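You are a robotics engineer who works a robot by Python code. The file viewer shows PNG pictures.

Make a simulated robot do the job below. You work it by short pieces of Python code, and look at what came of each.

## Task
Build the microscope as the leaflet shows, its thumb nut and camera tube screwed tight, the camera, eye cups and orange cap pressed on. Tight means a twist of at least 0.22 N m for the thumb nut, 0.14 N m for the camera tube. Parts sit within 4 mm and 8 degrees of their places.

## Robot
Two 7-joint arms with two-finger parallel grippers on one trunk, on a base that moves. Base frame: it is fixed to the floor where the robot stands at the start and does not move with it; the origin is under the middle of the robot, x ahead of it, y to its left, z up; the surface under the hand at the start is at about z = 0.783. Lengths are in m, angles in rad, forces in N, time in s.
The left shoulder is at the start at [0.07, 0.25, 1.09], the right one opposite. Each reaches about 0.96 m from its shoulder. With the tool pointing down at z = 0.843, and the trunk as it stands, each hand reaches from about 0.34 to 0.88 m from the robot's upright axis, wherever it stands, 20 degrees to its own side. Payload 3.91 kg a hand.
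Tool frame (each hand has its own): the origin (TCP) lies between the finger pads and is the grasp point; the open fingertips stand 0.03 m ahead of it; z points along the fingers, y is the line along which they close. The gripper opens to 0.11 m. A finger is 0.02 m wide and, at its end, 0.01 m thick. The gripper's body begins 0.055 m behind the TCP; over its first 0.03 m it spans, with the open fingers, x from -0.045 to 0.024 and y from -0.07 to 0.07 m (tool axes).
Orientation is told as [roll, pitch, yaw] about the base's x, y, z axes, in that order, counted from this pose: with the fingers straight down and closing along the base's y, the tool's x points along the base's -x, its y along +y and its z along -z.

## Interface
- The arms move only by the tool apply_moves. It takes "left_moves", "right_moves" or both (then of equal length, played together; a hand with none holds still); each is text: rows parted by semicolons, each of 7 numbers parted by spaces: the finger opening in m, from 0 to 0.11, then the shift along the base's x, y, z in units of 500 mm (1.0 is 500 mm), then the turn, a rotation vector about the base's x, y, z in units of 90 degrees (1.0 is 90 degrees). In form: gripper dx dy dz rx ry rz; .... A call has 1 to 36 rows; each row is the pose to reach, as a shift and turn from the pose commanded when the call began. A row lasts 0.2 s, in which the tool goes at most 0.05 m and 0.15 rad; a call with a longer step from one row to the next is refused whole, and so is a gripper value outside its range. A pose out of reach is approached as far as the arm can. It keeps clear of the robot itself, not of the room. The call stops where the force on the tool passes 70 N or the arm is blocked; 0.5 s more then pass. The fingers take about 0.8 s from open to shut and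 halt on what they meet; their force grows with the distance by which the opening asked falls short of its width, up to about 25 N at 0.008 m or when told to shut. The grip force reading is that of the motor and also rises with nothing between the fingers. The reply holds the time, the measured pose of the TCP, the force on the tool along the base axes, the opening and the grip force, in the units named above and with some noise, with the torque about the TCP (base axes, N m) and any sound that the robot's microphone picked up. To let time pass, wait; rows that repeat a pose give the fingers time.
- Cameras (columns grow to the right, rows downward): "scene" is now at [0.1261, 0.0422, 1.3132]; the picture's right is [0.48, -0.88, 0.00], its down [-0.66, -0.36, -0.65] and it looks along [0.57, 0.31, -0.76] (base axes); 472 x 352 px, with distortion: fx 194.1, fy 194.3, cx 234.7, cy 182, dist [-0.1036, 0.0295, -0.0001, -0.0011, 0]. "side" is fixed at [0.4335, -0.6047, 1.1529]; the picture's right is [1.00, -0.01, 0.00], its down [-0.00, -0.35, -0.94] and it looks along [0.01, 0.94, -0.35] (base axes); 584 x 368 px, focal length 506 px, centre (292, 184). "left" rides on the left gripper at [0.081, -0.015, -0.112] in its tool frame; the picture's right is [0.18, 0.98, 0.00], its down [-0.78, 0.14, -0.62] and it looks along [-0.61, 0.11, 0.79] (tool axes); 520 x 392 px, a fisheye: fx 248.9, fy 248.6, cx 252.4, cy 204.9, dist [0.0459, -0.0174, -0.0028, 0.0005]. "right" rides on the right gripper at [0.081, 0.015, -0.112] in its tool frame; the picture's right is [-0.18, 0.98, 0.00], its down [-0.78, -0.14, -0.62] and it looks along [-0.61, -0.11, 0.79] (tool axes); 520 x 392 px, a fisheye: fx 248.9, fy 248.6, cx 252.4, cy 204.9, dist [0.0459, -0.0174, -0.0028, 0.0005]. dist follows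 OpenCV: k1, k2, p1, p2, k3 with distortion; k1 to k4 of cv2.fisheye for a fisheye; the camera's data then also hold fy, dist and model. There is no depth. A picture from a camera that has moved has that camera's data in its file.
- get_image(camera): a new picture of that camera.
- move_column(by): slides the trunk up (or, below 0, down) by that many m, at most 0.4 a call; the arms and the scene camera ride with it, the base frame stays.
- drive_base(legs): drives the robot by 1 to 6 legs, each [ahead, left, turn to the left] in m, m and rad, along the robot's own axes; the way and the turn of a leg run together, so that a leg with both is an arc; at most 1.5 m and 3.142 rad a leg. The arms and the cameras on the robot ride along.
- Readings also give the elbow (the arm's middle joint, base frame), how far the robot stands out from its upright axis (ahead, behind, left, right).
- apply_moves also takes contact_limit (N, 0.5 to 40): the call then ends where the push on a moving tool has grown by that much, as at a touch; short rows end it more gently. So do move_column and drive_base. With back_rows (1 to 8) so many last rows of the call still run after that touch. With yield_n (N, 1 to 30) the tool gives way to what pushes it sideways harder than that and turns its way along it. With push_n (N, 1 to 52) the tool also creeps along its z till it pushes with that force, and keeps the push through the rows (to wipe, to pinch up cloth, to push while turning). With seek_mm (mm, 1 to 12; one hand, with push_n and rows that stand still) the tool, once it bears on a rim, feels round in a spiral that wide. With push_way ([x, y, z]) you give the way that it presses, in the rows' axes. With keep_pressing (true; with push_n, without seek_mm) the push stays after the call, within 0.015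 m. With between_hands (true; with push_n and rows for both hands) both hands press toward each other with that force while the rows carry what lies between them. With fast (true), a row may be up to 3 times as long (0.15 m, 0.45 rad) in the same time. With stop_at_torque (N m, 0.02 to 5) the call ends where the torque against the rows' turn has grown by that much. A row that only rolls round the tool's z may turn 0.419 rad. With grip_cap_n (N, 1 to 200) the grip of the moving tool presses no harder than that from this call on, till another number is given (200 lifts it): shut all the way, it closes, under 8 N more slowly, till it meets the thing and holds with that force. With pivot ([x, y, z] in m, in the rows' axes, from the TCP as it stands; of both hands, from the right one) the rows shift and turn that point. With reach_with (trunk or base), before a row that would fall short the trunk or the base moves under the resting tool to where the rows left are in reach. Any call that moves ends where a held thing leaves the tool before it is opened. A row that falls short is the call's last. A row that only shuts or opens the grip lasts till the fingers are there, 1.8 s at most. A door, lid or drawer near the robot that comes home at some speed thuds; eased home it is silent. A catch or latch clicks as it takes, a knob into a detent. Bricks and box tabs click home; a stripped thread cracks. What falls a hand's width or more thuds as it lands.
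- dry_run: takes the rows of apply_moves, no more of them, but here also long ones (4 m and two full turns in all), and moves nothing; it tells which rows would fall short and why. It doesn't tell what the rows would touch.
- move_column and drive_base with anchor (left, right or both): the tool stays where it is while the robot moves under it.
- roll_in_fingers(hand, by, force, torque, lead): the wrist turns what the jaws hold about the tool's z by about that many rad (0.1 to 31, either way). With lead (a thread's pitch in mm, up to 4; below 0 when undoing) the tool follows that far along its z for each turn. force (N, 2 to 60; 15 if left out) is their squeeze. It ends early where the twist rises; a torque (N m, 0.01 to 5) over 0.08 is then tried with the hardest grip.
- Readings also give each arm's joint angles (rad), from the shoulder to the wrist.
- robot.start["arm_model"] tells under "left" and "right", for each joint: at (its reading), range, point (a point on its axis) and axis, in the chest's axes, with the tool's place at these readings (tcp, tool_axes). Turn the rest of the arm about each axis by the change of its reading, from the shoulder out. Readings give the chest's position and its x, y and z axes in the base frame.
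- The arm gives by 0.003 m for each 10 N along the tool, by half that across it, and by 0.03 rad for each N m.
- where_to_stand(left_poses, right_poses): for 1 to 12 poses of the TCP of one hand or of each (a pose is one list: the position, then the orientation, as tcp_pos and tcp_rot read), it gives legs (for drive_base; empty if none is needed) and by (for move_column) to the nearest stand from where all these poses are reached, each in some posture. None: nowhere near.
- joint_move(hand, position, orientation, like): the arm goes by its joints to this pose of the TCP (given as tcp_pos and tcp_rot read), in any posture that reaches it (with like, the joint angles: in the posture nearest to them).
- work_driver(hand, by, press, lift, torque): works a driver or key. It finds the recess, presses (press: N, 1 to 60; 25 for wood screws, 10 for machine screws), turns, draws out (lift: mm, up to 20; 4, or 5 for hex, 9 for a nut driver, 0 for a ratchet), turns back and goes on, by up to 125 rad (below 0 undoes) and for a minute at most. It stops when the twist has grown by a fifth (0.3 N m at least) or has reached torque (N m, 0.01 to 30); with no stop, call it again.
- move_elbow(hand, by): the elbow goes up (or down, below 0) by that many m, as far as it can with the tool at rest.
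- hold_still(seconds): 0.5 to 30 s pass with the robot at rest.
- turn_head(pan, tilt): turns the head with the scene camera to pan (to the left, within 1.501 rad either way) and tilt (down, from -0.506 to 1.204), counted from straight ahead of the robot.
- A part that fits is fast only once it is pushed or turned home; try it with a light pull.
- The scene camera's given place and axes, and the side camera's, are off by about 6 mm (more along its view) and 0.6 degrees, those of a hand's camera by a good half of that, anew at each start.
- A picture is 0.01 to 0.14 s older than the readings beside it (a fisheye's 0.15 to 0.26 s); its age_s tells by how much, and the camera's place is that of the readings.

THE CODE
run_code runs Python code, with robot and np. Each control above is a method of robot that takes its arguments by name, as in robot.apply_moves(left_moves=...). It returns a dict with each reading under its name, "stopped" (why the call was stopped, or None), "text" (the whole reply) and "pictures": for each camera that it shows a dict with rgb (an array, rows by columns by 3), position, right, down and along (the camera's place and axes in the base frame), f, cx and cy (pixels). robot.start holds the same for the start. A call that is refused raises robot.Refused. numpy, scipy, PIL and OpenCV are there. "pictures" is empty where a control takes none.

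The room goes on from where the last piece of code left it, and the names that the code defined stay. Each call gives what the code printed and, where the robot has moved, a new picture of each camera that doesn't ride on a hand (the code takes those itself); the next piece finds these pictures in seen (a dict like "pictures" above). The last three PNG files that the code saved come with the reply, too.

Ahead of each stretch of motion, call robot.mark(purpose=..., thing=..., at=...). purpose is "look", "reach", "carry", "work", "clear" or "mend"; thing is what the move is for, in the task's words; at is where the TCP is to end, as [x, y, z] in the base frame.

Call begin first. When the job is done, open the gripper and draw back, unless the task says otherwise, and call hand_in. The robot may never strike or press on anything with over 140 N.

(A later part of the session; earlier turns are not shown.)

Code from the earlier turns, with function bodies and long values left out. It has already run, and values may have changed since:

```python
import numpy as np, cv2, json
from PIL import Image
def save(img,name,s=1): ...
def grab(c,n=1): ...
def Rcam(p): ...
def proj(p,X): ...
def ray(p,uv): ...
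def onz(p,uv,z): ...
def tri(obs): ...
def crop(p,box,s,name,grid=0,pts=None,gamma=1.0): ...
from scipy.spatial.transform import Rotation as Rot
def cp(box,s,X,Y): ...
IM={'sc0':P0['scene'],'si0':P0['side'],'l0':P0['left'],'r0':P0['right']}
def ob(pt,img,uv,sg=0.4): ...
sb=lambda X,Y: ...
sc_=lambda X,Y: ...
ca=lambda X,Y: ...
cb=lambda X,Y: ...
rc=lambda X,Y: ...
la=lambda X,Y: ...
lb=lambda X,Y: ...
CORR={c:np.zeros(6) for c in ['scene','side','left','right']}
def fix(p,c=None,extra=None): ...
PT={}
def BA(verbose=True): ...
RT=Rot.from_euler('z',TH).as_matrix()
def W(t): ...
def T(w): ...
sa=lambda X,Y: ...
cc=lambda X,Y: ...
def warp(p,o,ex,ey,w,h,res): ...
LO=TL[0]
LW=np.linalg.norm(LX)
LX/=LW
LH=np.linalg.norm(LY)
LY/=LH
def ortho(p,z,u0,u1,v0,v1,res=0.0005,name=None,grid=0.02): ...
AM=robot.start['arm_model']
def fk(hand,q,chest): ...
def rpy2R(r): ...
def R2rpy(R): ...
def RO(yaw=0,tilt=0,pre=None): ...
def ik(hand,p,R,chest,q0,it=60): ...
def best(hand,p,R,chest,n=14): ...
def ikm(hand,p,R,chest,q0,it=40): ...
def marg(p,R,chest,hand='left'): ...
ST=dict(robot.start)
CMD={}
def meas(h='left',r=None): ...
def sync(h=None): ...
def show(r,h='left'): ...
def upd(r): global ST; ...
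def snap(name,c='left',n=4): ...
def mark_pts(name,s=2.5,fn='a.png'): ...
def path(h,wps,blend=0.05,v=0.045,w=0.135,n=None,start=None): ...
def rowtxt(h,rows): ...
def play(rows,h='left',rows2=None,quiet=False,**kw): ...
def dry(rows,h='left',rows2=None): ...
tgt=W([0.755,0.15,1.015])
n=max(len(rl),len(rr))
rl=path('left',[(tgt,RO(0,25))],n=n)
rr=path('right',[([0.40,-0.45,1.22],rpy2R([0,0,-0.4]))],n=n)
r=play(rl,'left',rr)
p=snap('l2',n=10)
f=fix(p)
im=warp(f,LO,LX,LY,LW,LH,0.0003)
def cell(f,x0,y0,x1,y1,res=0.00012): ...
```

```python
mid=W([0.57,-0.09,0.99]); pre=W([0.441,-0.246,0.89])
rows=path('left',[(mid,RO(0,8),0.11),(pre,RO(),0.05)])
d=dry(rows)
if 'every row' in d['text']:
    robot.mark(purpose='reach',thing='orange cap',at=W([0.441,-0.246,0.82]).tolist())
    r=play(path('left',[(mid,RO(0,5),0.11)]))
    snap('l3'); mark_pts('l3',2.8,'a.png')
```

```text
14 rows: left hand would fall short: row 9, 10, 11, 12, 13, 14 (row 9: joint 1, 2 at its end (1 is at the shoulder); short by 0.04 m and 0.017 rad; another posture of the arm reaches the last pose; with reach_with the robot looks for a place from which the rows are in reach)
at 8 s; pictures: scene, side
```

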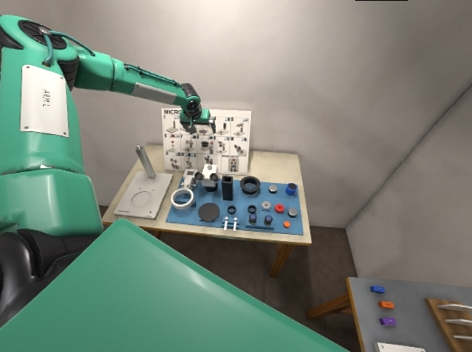

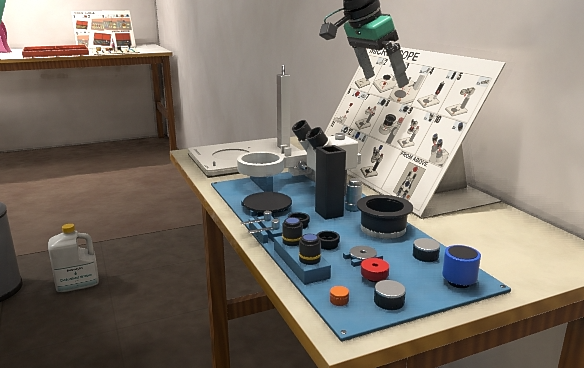

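```python
def chest(): return np.array(ST['chest position'])
def simtrack(h,q0,rows,ch,gain=0.0,k=5):
    lim=np.array(AM[h]['range']); q=np.array(q0,float); out=[]
    for p,R,*_ in rows:
        for i in range(12):
            t,Rc,pts,axs=fk(h,q,ch)
            e=np.concatenate([p-t,0.3*Rot.from_matrix(R@Rc.T).as_rotvec()])
            J=np.vstack([np.cross(axs,t-pts).T,0.3*axs.T])
            Ji=J.T@np.linalg.inv(J@J.T+1e-4*np.eye(6))
            g=np.exp(-(q-lim[:,0])*k)-np.exp(-(lim[:,1]-q)*k)
            dq=Ji@e*0.4+gain*(np.eye(7)-Ji@J)@g
            q=np.clip(q+dq,lim[:,0],lim[:,1])
        out.append(q.copy())
    return np.array(out)
for g in (0,0.01,0.05):
    print(g,simtrack('left',[0.106,1.656,0.346,1.785,1.765,-1.988,0.267],rl,chest(),g)[-1],simtrack('right',[1.784,0.072,-1.225,1.309,-1.447,1.969,-1.843],rr,chest(),g)[-1])
q0=np.array(ST['left_joint angles'])
for tp,R in [([0.57,-0.09,0.99],RO(0,5)),([0.55,-0.05,1.02],RO(0,5)),([0.5,-0.15,0.98],RO(0,0)),([0.441,-0.246,0.92],RO())]:
  for seed in ([1.2,0.6,-1.6,1.4,1.3,-1.2,1.4],[0.5,0.4,-0.8,1.5,0.6,-1.2,1.2]):
    q1,ok=ik('left',W(tp),R,chest(),seed)
    print(tp,ok,q1)
    print(np.array([np.r_[T(fk('left',q0+(q1-q0)*s,chest())[0])] for s in np.linspace(0,1,9)]).T)
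```

```text
0 [-1.0171  2.244   0.4672  1.4808  1.6267 -0.6875  0.9309] [ 1.534   1.2045 -1.0772  2.1012 -1.336   1.9741 -1.8001]
0.01 [-1.0086  2.2549  0.4463  1.4809  1.6411 -0.6745  0.9296] [ 1.7913  1.2361 -1.3806  2.1012 -1.2958  1.8768 -1.8271]
0.05 [-0.9926  2.2774  0.4051  1.4809  1.6711 -0.648   0.926 ] [ 2.1528  1.2337 -1.8006  2.1012 -1.2424  1.7552 -1.866 ]
[0.57, -0.09, 0.99] True [ 1.423   0.786  -1.5793  1.7454  1.366  -1.4604  1.3736]
[[ 0.7482  0.7261  0.6761  0.63    0.6039  0.5947  0.5898  0.5808  0.57  ]
 [ 0.1487  0.2925  0.3778  0.3886  0.329   0.2217  0.0985 -0.0114 -0.09  ]
 [ 1.0224  1.0566  1.0356  0.978   0.9182  0.8862  0.8933  0.9324  0.99  ]]
[0.57, -0.09, 0.99] True [ 1.1737  0.7566 -1.2386  1.7453  1.2169 -1.6476  1.3199]
[[ 0.7482  0.7266  0.679   0.6332  0.6048  0.5942  0.5912  0.5849  0.57  ]
 [ 0.1487  0.2857  0.3704  0.3887  0.3424  0.2476  0.1288  0.0103 -0.09  ]
 [ 1.0224  1.0539  1.0366  0.9852  0.9281  0.8927  0.8934  0.9295  0.99  ]]
[0.55, -0.05, 1.02] True [ 1.4591  0.9019 -1.5607  1.8764  1.3995 -1.501   1.3811]
[[ 0.7482  0.724   0.6744  0.6281  0.5995  0.586   0.5768  0.5642  0.55  ]
 [ 0.1487  0.2819  0.3615  0.3734  0.3214  0.2261  0.1163  0.0186 -0.05  ]
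 [ 1.0224  1.0605  1.0478  1.001   0.9509  0.9244  0.932   0.9679  1.02  ]]
[0.55, -0.05, 1.02] True [ 1.1847  0.8685 -1.2038  1.8763  1.2728 -1.6858  1.337 ]
[[ 0.7482  0.7239  0.6768  0.6309  0.6002  0.5851  0.5771  0.5669  0.55  ]
 [ 0.1487  0.2743  0.3518  0.3697  0.3298  0.2467  0.1421  0.0378 -0.05  ]
 [ 1.0224  1.0566  1.0466  1.0059  0.9593  0.9307  0.933   0.9658  1.02  ]]
[0.5, -0.15, 0.98] True [ 1.3899  0.6587 -1.5693  1.7978  1.4105 -1.4962  1.5444]
[[ 0.7482  0.7201  0.6644  0.6144  0.5842  0.5675  0.5501  0.5252  0.5   ]
 [ 0.1487  0.2941  0.3727  0.3689  0.291   0.1673  0.0344 -0.0769 -0.15  ]
 [ 1.0224  1.0482  1.0169  0.9519  0.8917  0.866   0.8818  0.9257  0.98  ]]
[0.5, -0.15, 0.98] True [ 1.13    0.6222 -1.2279  1.7977  1.2432 -1.7169  1.4895]
[[ 0.7482  0.7198  0.6653  0.6138  0.5805  0.5631  0.5498  0.5297  0.5   ]
 [ 0.1487  0.2887  0.3684  0.3742  0.3111  0.2002  0.0701 -0.0524 -0.15  ]
 [ 1.0224  1.0448  1.0165  0.9565  0.8968  0.8654  0.874   0.9173  0.98  ]]
[0.441, -0.246, 0.92] True [ 1.3045  0.404  -1.6189  1.6896  1.3117 -1.4492  1.7066]
[[ 0.7482  0.7167  0.653   0.5964  0.5619  0.5399  0.5131  0.476   0.441 ]
 [ 0.1487  0.3107  0.3916  0.3736  0.2692  0.1157 -0.0414 -0.1669 -0.246 ]
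 [ 1.0224  1.034   0.9809  0.8938  0.8198  0.7921  0.814   0.8645  0.92  ]]
[0.441, -0.246, 0.92] True [ 1.0365  0.3728 -1.274   1.6895  1.0898 -1.7002  1.6095]
[[ 0.7482  0.7165  0.6531  0.5931  0.554   0.5321  0.5129  0.4835  0.441 ]
 [ 0.1487  0.3068  0.3922  0.3887  0.3038  0.165   0.0081 -0.1351 -0.246 ]
 [ 1.0224  1.0309  0.9816  0.899   0.8223  0.784   0.7959  0.8481  0.92  ]]
at 8 s; pictures: none, as the robot has not moved
```

```python
pre=W([0.441,-0.246,0.89])
off=np.array(ST['left_tcp_pos'])-fk('left',q0,chest())[0]
for via,Rv in [([0.50,0.25,1.0],RO()),([0.45,0.2,1.0],RO()),([0.45,0.28,0.98],RO()),([0.42,0.15,0.98],RO()),([0.40,0.22,0.97],RO()),([0.50,0.2,1.0],RO(0,-10)),([0.48,0.32,0.96],RO())]:
    rows=path('left',[(W(via),Rv,0.11),(W([0.45,-0.05,0.98]),RO(),0.08),(pre,RO(),0.05)])
    Q=simtrack('left',q0,rows,chest(),0.012)
    print(via,len(rows),'q2 min',Q[:,1].min().round(2),'end',Q[-1].round(2))
    d=dry(rows)
```

```text
[0.5, 0.25, 1.0] 20 q2 min 1.76 end [-1.15  2.57  0.86  1.79  1.65 -0.85  1.83]
20 rows: left hand would fall short: row 16, 17, 18, 19, 20 (row 16: joint 1, 2 at its end (1 is at the shoulder); short by 0.043 m and 0.0 rad; another posture of the arm reaches the last pose; with reach_with the robot looks for a place from which the rows are in reach)
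[0.45, 0.2, 1.0] 19 q2 min 1.85 end [-1.15  2.57  0.86  1.79  1.65 -0.85  1.83]
19 rows: left hand would fall short: row 15, 16, 17, 18, 19 (row 15: joint 1, 2 at its end (1 is at the shoulder); short by 0.039 m and 0.0 rad; another posture of the arm reaches the last pose; with reach_with the robot looks for a place from which the rows are in reach)
[0.45, 0.28, 0.98] 21 q2 min 1.7 end [-1.15  2.57  0.86  1.79  1.65 -0.85  1.83]
21 rows: left hand would fall short: row 17, 18, 19, 20, 21 (row 17: joint 1, 2 at its end (1 is at the shoulder); short by 0.038 m and 0.0 rad; another posture of the arm reaches the last pose; with reach_with the robot looks for a place from which the rows are in reach)
[0.42, 0.15, 0.98] 19 q2 min 1.97 end [-1.15  2.57  0.86  1.79  1.65 -0.85  1.83]
19 rows: left hand would fall short: row 15, 16, 17, 18, 19 (row 15: joint 1, 2 at its end (1 is at the shoulder); short by 0.043 m and 0.0 rad; another posture of the arm reaches the last pose; with reach_with the robot looks for a place from which the rows are in reach)
[0.4, 0.22, 0.97] 21 q2 min 1.78 end [-1.15  2.57  0.86  1.79  1.65 -0.85  1.83]
21 rows: left hand would fall short: row 17, 18, 19, 20, 21 (row 17: joint 1, 2 at its end (1 is at the shoulder); short by 0.041 m and 0.0 rad; another posture of the arm reaches the last pose; with reach_with the robot looks for a place from which the rows are in reach)
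[0.5, 0.2, 1.0] 18 q2 min 1.96 end [-1.15  2.57  0.86  1.79  1.65 -0.85  1.83]
18 rows: left hand would fall short: row 14, 15, 16, 17, 18 (row 14: joint 1, 2 at its end (1 is at the shoulder); short by 0.038 m and 0.0 rad; another posture of the arm reaches the last pose; with reach_with the robot looks for a place from which the rows are in reach)
[0.48, 0.32, 0.96] 22 q2 min 1.72 end [-1.15  2.57  0.86  1.79  1.65 -0.85  1.83]
22 rows: left hand would fall short: row 18, 19, 20, 21, 22 (row 18: joint 1, 2 at its end (1 is at the shoulder); short by 0.039 m and 0.0 rad; another posture of the arm reaches the last pose; with reach_with the robot looks for a place from which the rows are in reach)
at 8 s; pictures: scene, side
```

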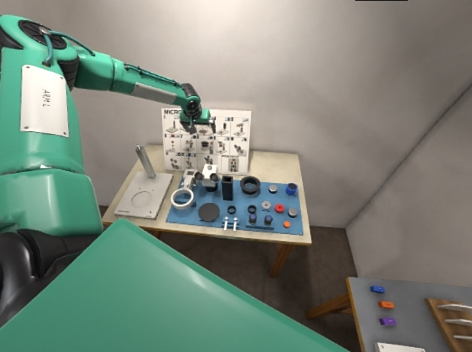

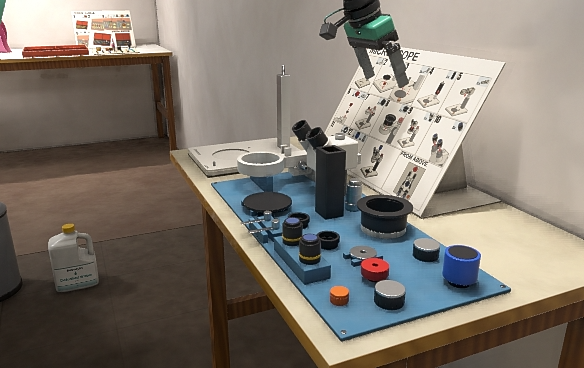

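```python
for via,end in [([0.58,0.17,1.12],[0.52,-0.02,1.10]),([0.55,0.17,1.13],[0.50,0.0,1.13]),([0.52,0.18,1.14],[0.48,0.02,1.12])]:
    rows=path('left',[(W(via),RO(0,5),0.11)])
    qa=simtrack('left',q0,rows,chest(),0.012)[-1]
    q1,ok=ik('left',W(end),RO(),chest(),[1.5,0.9,-1.6,1.8,1.4,-1.5,1.3])
    print(via,qa.round(2),q1.round(2),ok)
    print(np.array([np.r_[T(fk('left',qa+(q1-qa)*s,chest())[0]),fk('left',qa+(q1-qa)*s,chest())[2][3][2]] for s in np.linspace(0,1,9)]).T)
# later trips
rows=path('left',[(pre,RO()),(W([.44,0,.98]),RO()),(W([.435,.32,.85]),RO()),(W([.525,.39,1.15]),RO()),(W([.5,0,1.0]),RO()),(W([.612,-.273,.85]),RO())],start=(W(end),RO()))
print(simtrack('left',q1,rows,chest(),0.012)[::3].round(2))
```

```text
[0.58, 0.17, 1.12] [-0.48  2.01  0.33  1.89  1.83 -1.23  0.87] [ 1.59  0.99 -1.52  1.96  1.61 -1.63  1.37] True
[[ 0.58    0.5669  0.5511  0.5397  0.5338  0.5309  0.5276  0.5232  0.52  ]
 [ 0.17    0.2247  0.2453  0.2319  0.191   0.1339  0.0728  0.0189 -0.02  ]
 [ 1.12    1.1145  1.0927  1.0659  1.0458  1.0395  1.0485  1.0698  1.1   ]
 [ 1.4076  1.3772  1.3311  1.2798  1.2345  1.2052  1.1991  1.2197  1.2661]]
[0.55, 0.17, 1.13] [-0.37  1.97  0.28  1.98  1.81 -1.28  0.92] [ 1.64  1.05 -1.49  2.03  1.67 -1.68  1.39] True
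[[0.55   0.5389 0.527  0.5185 0.5138 0.5108 0.5074 0.5032 0.5   ]
 [0.17   0.2101 0.2221 0.2073 0.1718 0.1244 0.0747 0.0312 0.    ]
 [1.13   1.1239 1.1067 1.0876 1.0748 1.0732 1.0832 1.103  1.13  ]
 [1.4017 1.3686 1.3244 1.2782 1.2393 1.2157 1.213  1.2336 1.2766]]
[0.52, 0.18, 1.14] [-0.2   1.89  0.19  2.07  1.77 -1.36  0.95] [ 1.63  1.11 -1.49  2.11  1.66 -1.67  1.4 ] True
[[0.52   0.5107 0.5021 0.4959 0.4919 0.4886 0.4852 0.4818 0.48  ]
 [0.18   0.2022 0.2035 0.1862 0.1553 0.117  0.0781 0.0443 0.02  ]
 [1.14   1.1281 1.1112 1.0953 1.0851 1.083  1.089  1.1018 1.12  ]
 [1.3822 1.3476 1.308  1.27   1.2396 1.2221 1.2211 1.2381 1.2725]]
[[ 1.62  1.09 -1.51  2.11  1.65 -1.65  1.43]
 [ 1.51  0.85 -1.6   2.04  1.51 -1.52  1.59]
 [ 1.39  0.57 -1.67  1.84  1.37 -1.42  1.69]
 [ 1.36  0.62 -1.71  1.9   1.33 -1.38  1.71]
 [ 1.43  0.97 -1.7   2.14  1.37 -1.41  1.59]
 [ 1.38  1.32 -1.76  2.22  1.3  -1.3   1.34]
 [ 1.28  1.58 -1.84  2.14  1.25 -1.11  1.04]
 [ 1.27  1.76 -1.81  2.    1.39 -1.06  0.68]
 [ 1.4   1.83 -1.56  1.95  1.56 -1.41  0.52]
 [ 1.49  1.75 -1.33  1.84  1.63 -1.73  0.5 ]
 [ 1.44  1.58 -1.38  2.02  1.6  -1.62  0.84]
 [ 1.39  1.32 -1.44  2.08  1.51 -1.55  1.15]
 [ 1.34  1.   -1.5   1.98  1.41 -1.51  1.38]
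 [ 1.29  0.68 -1.54  1.65  1.35 -1.44  1.38]
 [ 1.25  0.35 -1.56  1.18  1.33 -1.37  1.25]]
at 8 s; pictures: none, as the robot has not moved
```

```python
robot.mark(purpose='reach',thing='orange cap',at=W([0.441,-0.246,0.82]).tolist())
r=play(path('left',[(W([0.56,0.16,1.12]),RO(0,5),0.11)]))
snap('l3')
end=W([0.50,-0.03,1.10])
q1,ok=ik('left',end,RO(),chest(),[1.6,0.9,-1.55,1.8,1.5,-1.5,1.3])
r=upd(robot.joint_move(hand='left',position=end.tolist(),orientation=R2rpy(RO()).tolist(),like=q1.tolist())); show(r)
CMD['left']=(end,RO()); print(T(meas()[0]-end))
snap('l4'); mark_pts('l3',2.8,'a.png'); mark_pts('l4',2.8,'b.png')
```

```text
t=9.6 stop: None | T [0.5583 0.1589 1.1228] rot [-0.   -5.39 -0.21] F [ 0.2 -0.1  0.5] M [0.01 0.03 0.05] open 0.11 grip 0.0
   q [-0.417, 2.002, 0.314, 1.977, 1.808, -1.241, 0.939] elbow [0.3073 0.4345 1.4082]
    left joints allow a turn about the tool's z of: [3.84, -2.443]
   err mm [-1.7 -1.1  2.8] deg [-0.   -0.39 -0.21]
t=15.4 stop: None | T [ 0.4999 -0.031   1.1003] rot [-0.17  0.   -0.04] F [ 1.1 -0.   0.2] M [0.   0.   0.01] open 0.11 grip 0.0
   q [1.569, 0.972, -1.477, 2.018, 1.607, -1.649, 1.447] elbow [0.4331 0.3344 1.2602]
[-0.0001 -0.001   0.0003]
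at 15 s; pictures: scene, side, a.png, b.png
```

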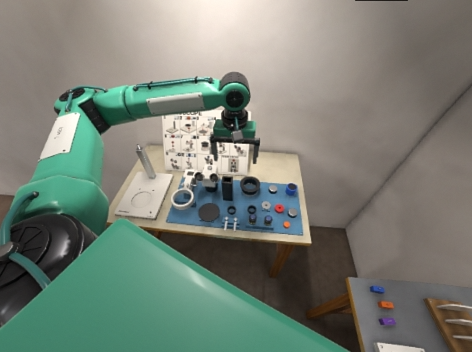

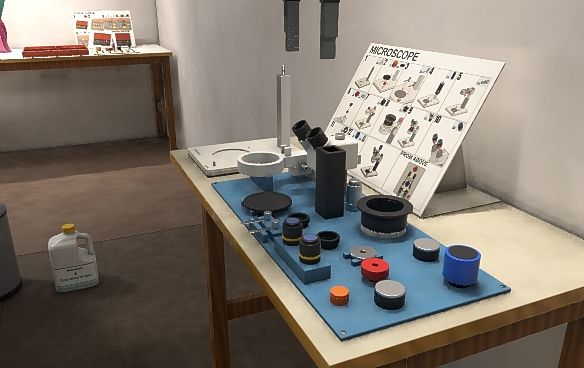

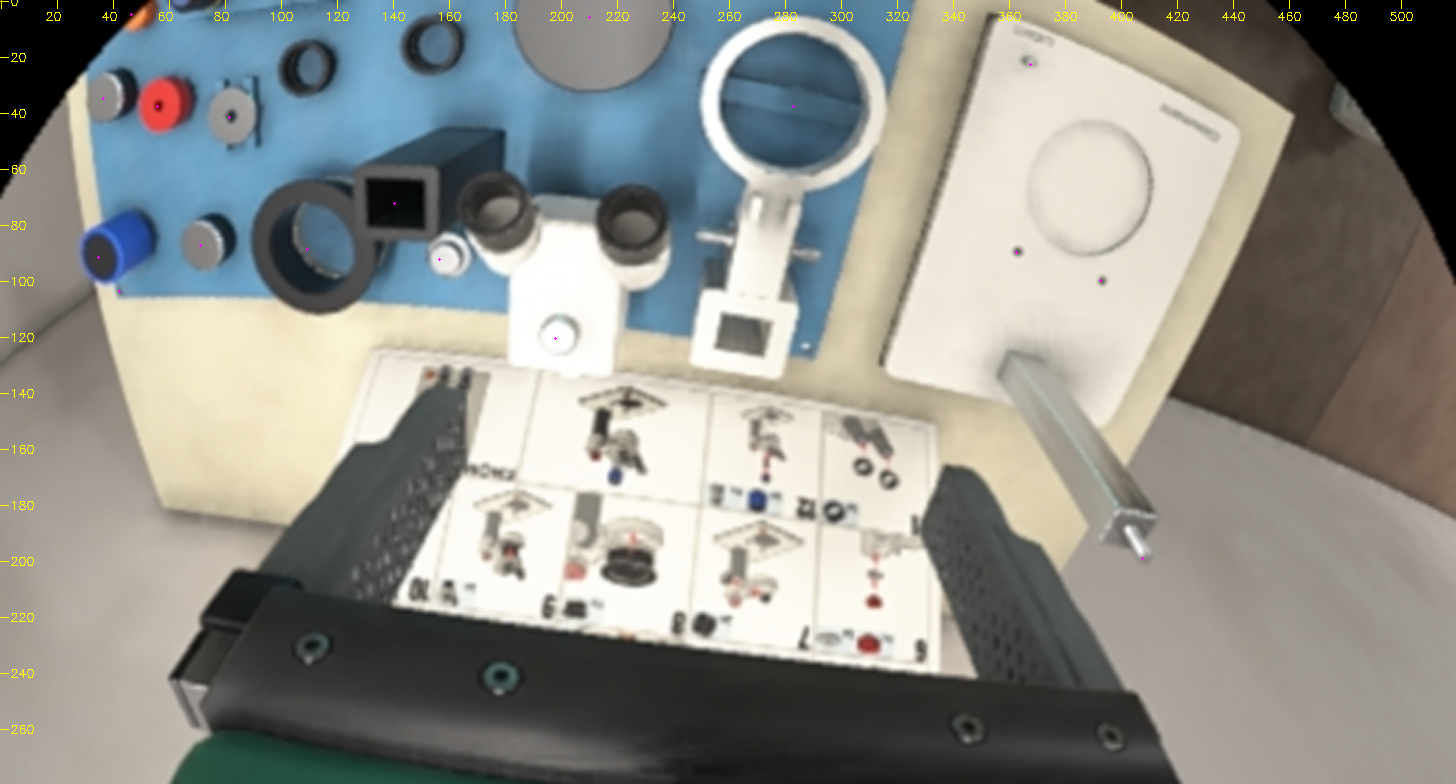

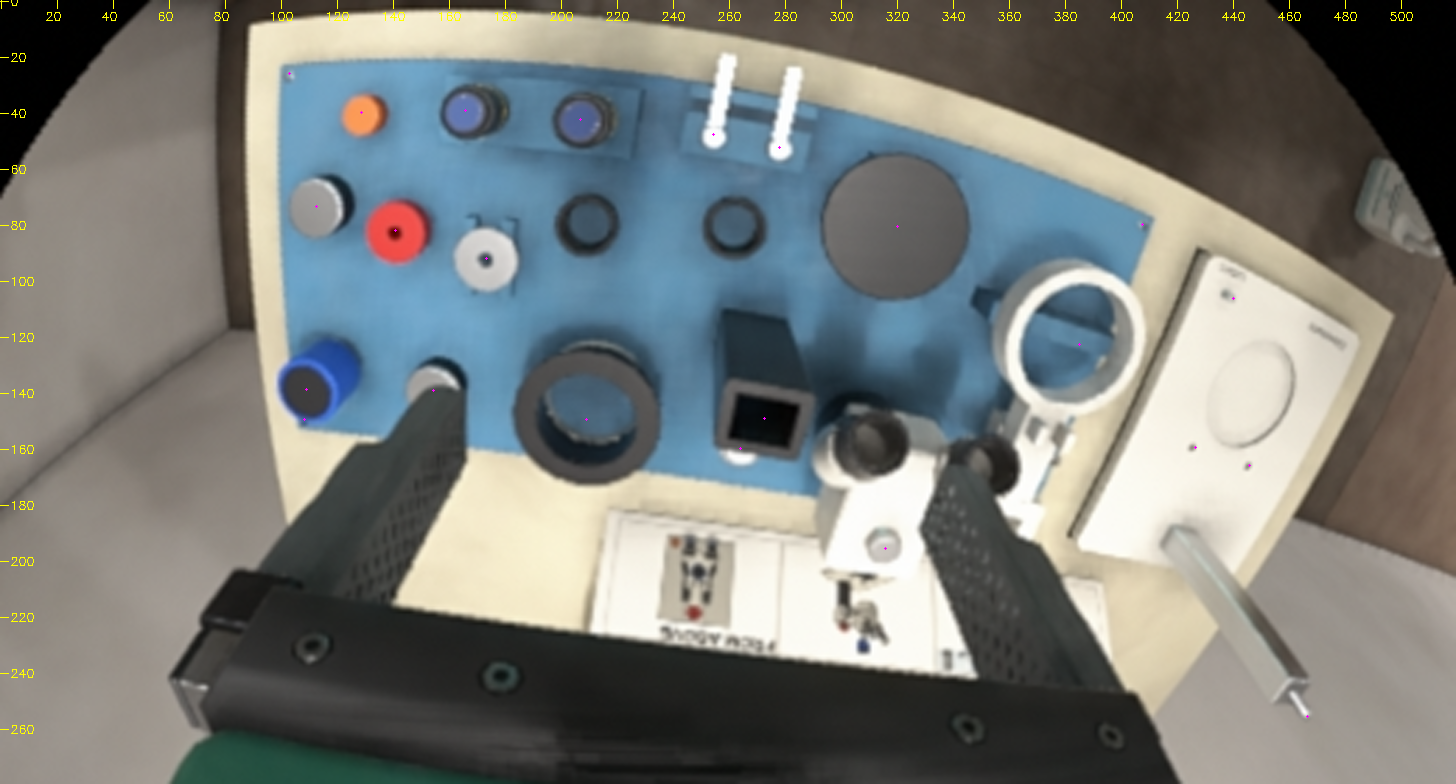

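```python
import time
snap('l4b'); print(IM['l4b']['position']-IM['l4']['position'],IM['l4b']['along']-IM['l4']['along'],np.abs(IM['l4b']['rgb'].astype(int)-IM['l4']['rgb']).mean())
r=play(path('left',[(W([0.441,-0.246,0.885]),RO(),0.05)]))
p1=grab('left'); time.sleep(0.6)
snap('l5'); print(IM['l5']['position']-p1['position'],IM['l5']['along']-p1['along'],np.abs(IM['l5']['rgb'].astype(int)-p1['rgb']).mean())
mark_pts('l5',2.8,'a.png')
```

```text
[0. 0. 0.] [0. 0. 0.] 2.7525412087912087
t=18.4 stop: None | T [ 0.4402 -0.2473  0.8859] rot [0.29 0.11 0.02] F [0.2 0.2 0.1] M [-0.02  0.02  0.04] open 0.0501 grip 0.0
   q [1.29, 0.387, -1.674, 1.658, 1.29, -1.391, 1.71] elbow [0.4711 0.1177 1.1501]
    left joints allow a turn about the tool's z of: [4.712, -1.396]
   err mm [-0.8 -1.3  0.9] deg [0.29 0.11 0.02]
[0. 0. 0.] [0. 0. 0.] 2.776908359497645
at 18 s; pictures: scene, side, a.png
```

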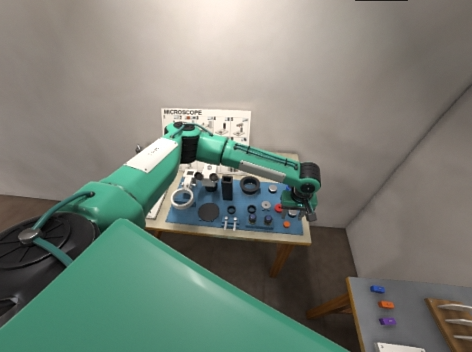

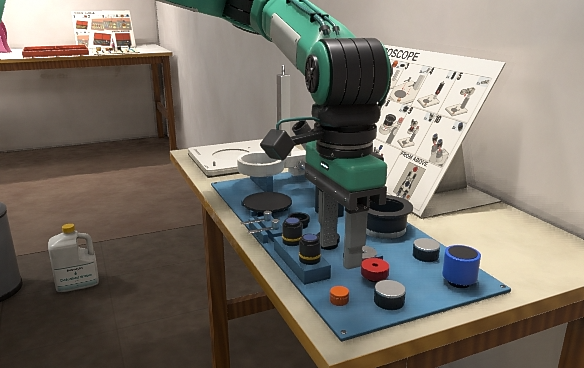

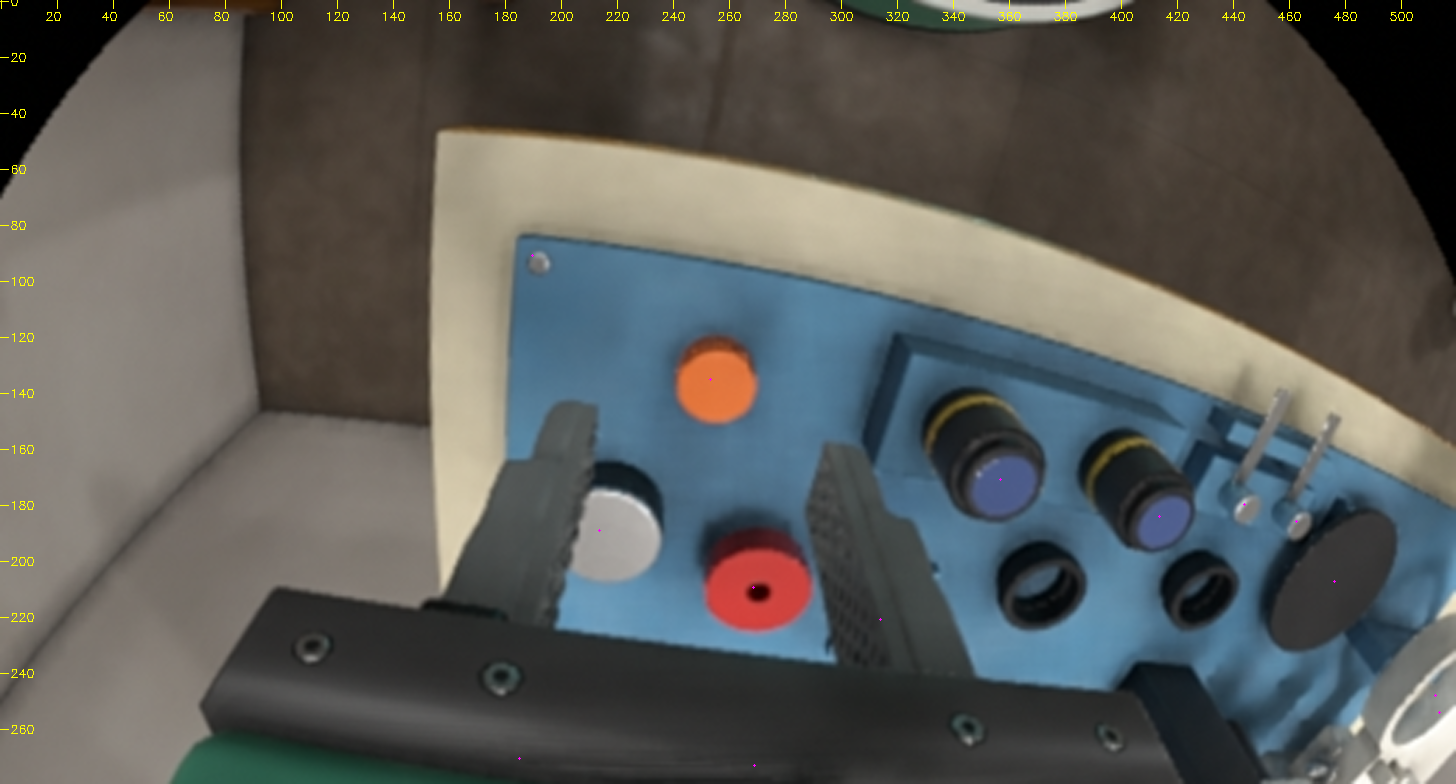

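```python
from scipy.ndimage import map_coordinates, gaussian_filter1d
EXTRA={}
def cam(name): return fix(IM[name],None,EXTRA.get(name))
def basis(n):
    n=np.array(n,float); n/=np.linalg.norm(n)
    a=np.cross(RT[:,1],n) if abs(n@RT[:,1])<0.9 else np.cross(n,[0,0,1.]); a/=np.linalg.norm(a)
    return a,np.cross(n,a),n
def circ(c,r,n=(0,0,1),ang=None):
    a,b,n=basis(n); t=np.radians(np.arange(0,360,6) if ang is None else ang)
    return np.array(c)+r*(np.cos(t)[:,None]*a+np.sin(t)[:,None]*b)
def profile(img,uv,nr,ts):
    xy=uv[:,None,:]+ts[None,:,None]*nr[:,None,:]
    return np.stack([map_coordinates(img[...,c].astype(np.float32),[xy[...,1],xy[...,0]],order=3,mode='nearest') for c in range(3)],-1)
def edges(p,X,X2,win=2.5,thr=6,pol=0,shift=(0,0)):
    """X: model points, X2: same points nudged along the curve. returns edge uv, strength mask"""
    uv=proj(p,X)+shift; tg=proj(p,X2)+shift-uv; tg/=np.linalg.norm(tg,axis=1,keepdims=True); nr=np.stack([tg[:,1],-tg[:,0]],1)
    ts=np.arange(-win-1,win+1.01,0.1); pr=profile(p['rgb'],uv,nr,ts)
    g=gaussian_filter1d(pr,4,axis=1,order=1,mode='nearest')*10
    gm=np.linalg.norm(g,axis=2)/np.sqrt(3) if pol==0 else pol*g.mean(2)
    w=gm*np.exp(-.5*(ts/(win*1.2))**2); w[:,:10]=0; w[:,-10:]=0
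    k=w.argmax(1)
    for _ in range(8):
        i=np.arange(len(k)); k=np.clip(k+(gm[i,np.minimum(k+1,len(ts)-1)]>gm[i,k])-(gm[i,np.maximum(k-1,0)]>gm[i,k]).astype(int),0,len(ts)-1)
    s=gm[np.arange(len(k)),k]; e=uv+ts[k][:,None]*nr
    H,Wd=p['rgb'].shape[:2]
    ok=(s>thr)&(np.abs(ts[k])<win+.3)&(e[:,0]>1)&(e[:,0]<Wd-2)&(e[:,1]>1)&(e[:,1]<H-2)
    return e,ok
def cres(p,e,c,r,n=(0,0,1)):
    a,b,n=basis(n); d=ray(p,e); o=np.array(p['position']); X=o+d*(((np.array(c)-o)@n)/(d@n))[:,None]
    t=np.degrees(np.arctan2((X-c)@b,(X-c)@a))
    for _ in range(2):
        uv=proj(p,circ(c,r,n,t)); tg=proj(p,circ(c,r,n,t+.5))-uv; L=np.linalg.norm(tg,axis=1); tg/=L[:,None]
        t=t+np.clip(((e-uv)*tg).sum(1)/L*.5,-20,20)
    return (e-uv)[:,0]*tg[:,1]-(e-uv)[:,1]*tg[:,0]
def cedge(p,c,r,n=(0,0,1),ang=None,win=2.0,search=0,thr=6,pol=0):
    ang=np.arange(0,360,8.) if ang is None else np.array(ang,float)
    X=circ(c,r,n,ang); X2=circ(c,r,n,ang+.5); sh=np.zeros(2)
    if search:
        im=p['rgb'].astype(np.float32); gx=cv2.Sobel(im,cv2.CV_32F,1,0); gy=cv2.Sobel(im,cv2.CV_32F,0,1)
        uv=proj(p,X); tg=proj(p,X2)-uv; tg/=np.linalg.norm(tg,axis=1,keepdims=True); b=-1
        for dx in np.arange(-search,search+.1,.5):
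            for dy in np.arange(-search,search+.1,.5):
                m=(uv+[dx,dy]).astype(np.float32)[None]
                g=cv2.remap(gx,m[...,0],m[...,1],1)[0]*tg[:,1:2]-cv2.remap(gy,m[...,0],m[...,1],1)[0]*tg[:,0:1]
                sc=np.sqrt(np.linalg.norm(g,axis=1)).sum()
                if sc>b: b=sc; sh=np.array([dx,dy])
    e,ok=edges(p,X,X2,win,thr,pol,sh); return e[ok]
CIR={'cap':[PT['cap'],.0118],'nut':[PT['nut'],.0192],'nutH':[PT['nut'],.004],'washer':[PT['washer'],.020],'washH':[PT['washer'],.0045],'knobA':[PT['knobA'],.018],'knobB':[PT['knobB'],.018],
 'cam':[PT['cam'],.0168],'epL':[PT['epL'],.0105],'epR':[PT['epR'],.0105],'plate':[PT['plate'],.044],'lightI':[PT['light'],.031],'lightO':[PT['light'],.0455],'ringI':[PT['ring'],.038],'ringO':[PT['ring'],.048],
 'recess':[W([.4975,.390,.7965]),.045],'holeL':[PT['holeL'],.003],'holeR':[PT['holeR'],.003]}
CIR={k:[np.array(v[0]),v[1]] for k,v in CIR.items()}
USE={'l0':['washer','plate','ringI','ringO','recess','holeL','holeR'],
'l1':['nut','washer','plate','ringI','ringO','recess','holeL','holeR','cap','cam'],
'l3':['nut','washer','knobA','knobB','cam','ringI','ringO','recess','holeL','holeR','lightO'],
'l4':['cap','nut','nutH','washer','washH','knobA','cam','epL','epR','plate','lightI','lightO','ringI','ringO','recess','holeL','holeR'],
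'l5':['cap','nut','nutH','epL','epR','plate'],
'r0':['cap','nut','nutH','washer','washH','knobA','knobB','cam','epL','epR','lightI','lightO'],
'r1':['cap','nut','washer','knobA','knobB','cam','lightI','lightO'],
'si0':['cap','nut','knobA','knobB','cam','epL','epR','plate','lightI','lightO','ringI'],
'sc0':['cap','washer','cam','plate','lightO','ringI','recess']}
EDG={}
def collect(ims,search=0,win=1.5):
    for im in ims:
        p=cam(im)
        for k in USE[im]:
            e=cedge(p,*CIR[k],win=win,search=search,thr=3 if k=='recess' else 6)
            if len(e)>8: EDG[(im,k)]=e
def BA2(verbose=True,sp=0.0004,sr=0.0012):
    ks=sorted({k for _,k in EDG}); ims=sorted({i for i,_ in EDG}); cams=list(CORR)
    x0=np.concatenate([np.concatenate([CORR[c] for c in cams])]+[EXTRA.get(i,np.zeros(6)) for i in ims]+[np.r_[CIR[k][0],CIR[k][1]] for k in ks])
    sig={'scene':[.004,.004,.006,.007,.007,.007],'side':[.004,.004,.006,.007,.007,.007],'left':[.002,.002,.003,.004,.004,.004],'right':[.002,.002,.003,.004,.004,.004]}
    o1=24; o2=24+6*len(ims); keys=list(EDG)
    def blk(x,key):
        im,k=key; ci=6*cams.index(IM[im]['name']); ii=o1+6*ims.index(im); ki=o2+4*ks.index(k)
        p=fix(IM[im],x[ci:ci+6],x[ii:ii+6])
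        return cres(p,EDG[key],x[ki:ki+3],x[ki+3]),list(range(ci,ci+6))+list(range(ii,ii+6))+list(range(ki,ki+4))
    pri=np.concatenate([np.concatenate([sig[c] for c in cams])]+[[sp]*3+[sr]*3 for i in ims]+[[1,1,1,1]]*len(ks))
    mu=np.concatenate([np.zeros(o2),x0[o2:]]); x=x0.copy()
    for it in range(5):
        H=np.diag(1/pri**2); g=(x-mu)/pri**2
        for key in keys:
            r,idx=blk(x,key); J=np.zeros((len(r),16))
            for j,i in enumerate(idx):
                y=x.copy(); y[i]+=1e-5; J[:,j]=(blk(y,key)[0]-r)/1e-5
            w=1/(1+(r/0.4)**2)/0.3**2*min(1,8/len(r))
            H[np.ix_(idx,idx)]+=J.T@(J*w[:,None]); g[idx]+=J.T@(w*r)
        x-=np.linalg.solve(H,g)
    sd=np.sqrt(np.diag(np.linalg.inv(H)))
    for i,c in enumerate(cams): CORR[c]=x[6*i:6*i+6]
    for i,c in enumerate(ims): EXTRA[c]=x[o1+6*i:o1+6*i+6]
    for i,k in enumerate(ks): CIR[k]=[x[o2+4*i:o2+4*i+3],x[o2+4*i+3]]
    if verbose:
        for i,c in enumerate(cams): print(c,(CORR[c]*1000).round(1),'+-',(sd[6*i:6*i+6]*1000).round(1))
        for c in ims: print(c,(EXTRA[c]*1000).round(1),end='; ')
        print()
        for i,k in enumerate(ks): print(k.ljust(7),T(CIR[k][0]),'r %.4f'%CIR[k][1],(sd[o2+4*i:o2+4*i+3]*1000).round(1),[(im,round(float(np.median(np.abs(blk(x,(im,kk))[0]))),2)) for im,kk in keys if kk==k])
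t0=time.time()
collect(USE,search=3,win=2); BA2(False); collect(USE,0,1.3); BA2(); print(time.time()-t0)
def over(name,box,s,fn,curves=(),pts=None,gamma=1.0,grid=10,p=None):
    p=p or cam(name); im=crop(p,box,s,None,grid,pts,gamma)
    for X in curves:
        for u,v in proj(p,X): cv2.circle(im,(int((u-box[0]+.5)*s),int((v-box[1]+.5)*s)),1,(0,255,0),-1)
    if fn: Image.fromarray(im).save(fn)
    return im
over('l5',(170,80,510,250),4.4,'a.png',[circ(*CIR[k]) for k in CIR]);
over('l4',(90,10,470,210),4,'b.png',[circ(*CIR[k]) for k in CIR]);
```

```text
scene [ 1.8 -0.7 -5.6 -0.9 -5.8 -5.4] +- [2.1 2.4 1.8 3.7 2.8 1.9]
side [ 3.7  1.6  1.1 -1.9  3.6  0.7] +- [1.8 2.  2.  2.1 2.  2.5]
left [-1.8  1.9  1.6 -4.5  0.6  1.3] +- [1.2 1.3 1.6 1.7 1.2 1.2]
right [ 0.9 -1.6  1.9  0.7  5.1 -1. ] +- [1.4 1.5 1.7 2.6 2.  2. ]
l0 [ 0.2  0.  -0.2  0.9 -0.5 -0.1]; l1 [-0.3 -0.3  0.3 -1.8  1.1  0.2]; l3 [ 0.4  0.  -0.1 -0.5 -1.6 -0.2]; l4 [-0.2  0.4 -0.   2.   1.5  0.2]; l5 [-0.1 -0.2  0.1 -0.1 -0.3 -0.2]; r0 [ 0.1  0.2 -0.3  0.6 -0.2  0.9]; r1 [-0.1 -0.1  0.2 -0.3  0.2 -0.6]; sc0 [-0.  -0.   0.   0.   0.   0.2]; si0 [ 0.   0.  -0.  -0.1 -0.  -0.1]; 
cam     [ 0.6142 -0.2716  0.834 ] r 0.0187 [1.3 1.2 1.8] [('l1', 0.2), ('l3', 0.11), ('l4', 0.23), ('r0', 0.12), ('r1', 0.22), ('si0', 0.55), ('sc0', 0.2)]
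cap     [ 0.4443 -0.2446  0.8014] r 0.0119 [1.3 1.2 1.7] [('l1', 0.08), ('l4', 0.06), ('l5', 0.1), ('r0', 0.07), ('r1', 0.1), ('si0', 0.09), ('sc0', 0.1)]
epL     [ 0.4397 -0.1066  0.8426] r 0.0102 [1.3 1.2 1.6] [('l4', 0.19), ('l5', 0.69), ('r0', 0.07), ('si0', 0.24)]
epR     [ 0.4396 -0.1664  0.8426] r 0.0100 [1.3 1.2 1.6] [('l4', 0.13), ('l5', 0.41), ('r0', 0.32), ('si0', 0.33)]
holeL   [0.5536 0.422  0.7986] r 0.0026 [1.4 1.2 1.9] [('l0', 0.09), ('l1', 0.21), ('l3', 0.07), ('l4', 0.21)]
holeR   [0.5541 0.3546 0.7976] r 0.0026 [1.4 1.2 1.8] [('l0', 0.12), ('l1', 0.06), ('l3', 0.1), ('l4', 0.11)]
knobA   [ 0.5012 -0.2714  0.807 ] r 0.0187 [1.3 1.2 1.7] [('l3', 0.29), ('l4', 0.22), ('r0', 0.19), ('r1', 0.12), ('si0', 0.2)]
knobB   [ 0.619  -0.1921  0.8073] r 0.0187 [1.3 1.2 1.8] [('l3', 0.31), ('r0', 0.11), ('r1', 0.2), ('si0', 0.26)]
lightI  [ 0.6138 -0.0864  0.8304] r 0.0309 [1.3 1.2 1.7] [('l4', 0.17), ('r0', 0.2), ('r1', 0.21), ('si0', 0.17)]
lightO  [ 0.614  -0.0863  0.83  ] r 0.0456 [1.2 1.2 1.7] [('l3', 0.17), ('l4', 0.17), ('r0', 0.18), ('r1', 0.22), ('si0', 0.14), ('sc0', 0.15)]
nut     [ 0.5145 -0.2165  0.8083] r 0.0189 [1.3 1.2 1.7] [('l1', 0.18), ('l3', 0.11), ('l4', 0.1), ('l5', 0.12), ('r0', 0.19), ('r1', 0.12), ('si0', 0.28)]
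nutH    [ 0.5145 -0.2165  0.8087] r 0.0039 [1.3 1.2 1.7] [('l4', 0.09), ('l5', 0.03), ('r0', 0.01)]
plate   [0.4688 0.074  0.801 ] r 0.0448 [1.3 1.2 1.7] [('l0', 0.14), ('l1', 0.24), ('l4', 0.38), ('l5', 0.21), ('si0', 0.17), ('sc0', 0.26)]
recess  [0.498  0.3885 0.7979] r 0.0463 [1.5 1.3 1.8] [('l0', 0.16), ('l1', 0.2), ('l3', 0.08), ('l4', 0.12), ('sc0', 0.09)]
ringI   [0.4985 0.1885 0.8457] r 0.0381 [1.3 1.2 1.7] [('l0', 0.09), ('l1', 0.19), ('l3', 0.19), ('l4', 0.11), ('si0', 0.13), ('sc0', 0.07)]
ringO   [0.4986 0.1884 0.8455] r 0.0472 [1.3 1.2 1.7] [('l0', 0.09), ('l1', 0.24), ('l3', 0.1), ('l4', 0.14)]
washH   [ 0.5297 -0.1618  0.7978] r 0.0043 [1.3 1.2 2.4] [('l4', 0.1), ('r0', 0.1)]
washer  [ 0.5294 -0.1615  0.7983] r 0.0197 [1.3 1.2 1.8] [('l0', 0.5), ('l1', 0.24), ('l3', 0.25), ('l4', 0.15), ('r0', 0.09), ('r1', 0.23), ('sc0', 0.18)]
61.39456295967102
at 18 s; pictures: a.png, b.png
```

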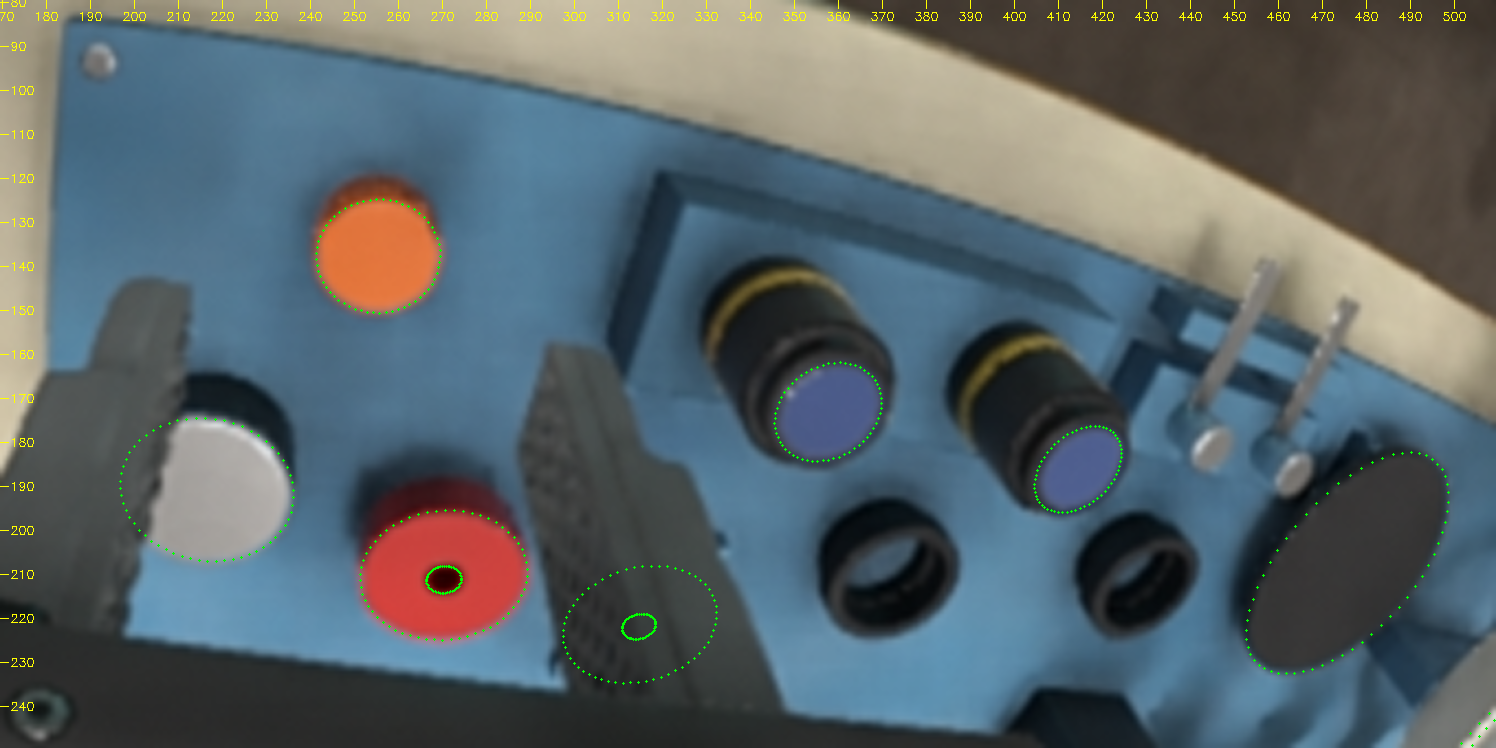

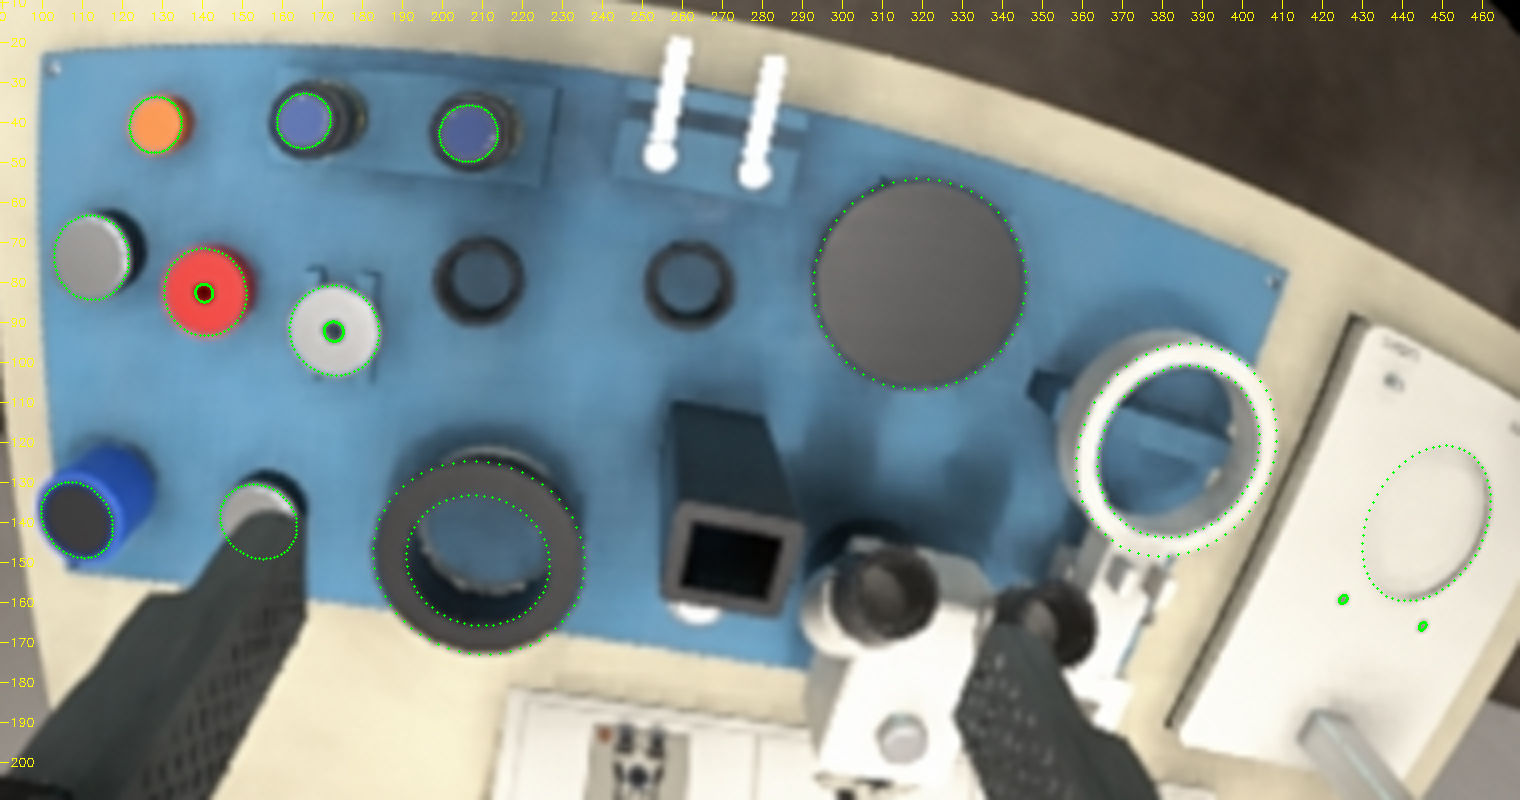

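```python
def seg(a,b,n=20): return np.array(a)+np.linspace(0,1,n)[:,None]*(np.array(b)-np.array(a))
def tool2w(name,X):
    p,R=IM[name]['tcp']; X=p+np.atleast_2d(X)@R.T
    return X
def fingers(name,op):
    c=[]
    for s in(1,-1):
        y=s*op/2
        c+=[seg([.01,y,.03],[-.01,y,.03]),seg([.01,y,.03],[.01,y,-.04]),seg([-.01,y,.03],[-.01,y,-.04]),seg([.01,y,.03],[.01,y+s*.01,.03],8)]
    return [tool2w(name,x) for x in c]
over('l5',(160,125,360,245),7.5,'a.png',fingers('l5',0.05),p=fix(IM['l5']),gamma=0.7);
a=over('l2',(90,125,190,235),7.5,None,fingers('l2',0.11),p=fix(IM['l2']),gamma=0.7); b=over('l2',(315,145,415,255),7.5,None,fingers('l2',0.11),p=fix(IM['l2']),gamma=0.7)
Image.fromarray(np.hstack([a,b])).save('b.png')
s=snap('si5','side'); crop(s,(250,90,410,290),6,'c.png',10,gamma=0.8);
for n in ['l1','l2','l3','l4','l5']:
    p,R=IM[n]['tcp']; print(n,(IM[n]['position']-p)@R,(Rcam(IM[n])@R)[2])
```

```text
l1 [ 0.0808 -0.0149 -0.1121] [-0.6052  0.1088  0.7886]
l2 [ 0.0809 -0.0146 -0.1131] [-0.6051  0.1101  0.7885]
l3 [ 0.0814 -0.0126 -0.1126] [-0.6047  0.1098  0.7888]
l4 [ 0.0807 -0.0139 -0.1123] [-0.6047  0.1078  0.7892]
l5 [ 0.0791 -0.0135 -0.1121] [-0.6041  0.1087  0.7894]
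at 18 s; pictures: a.png, b.png, c.png
```

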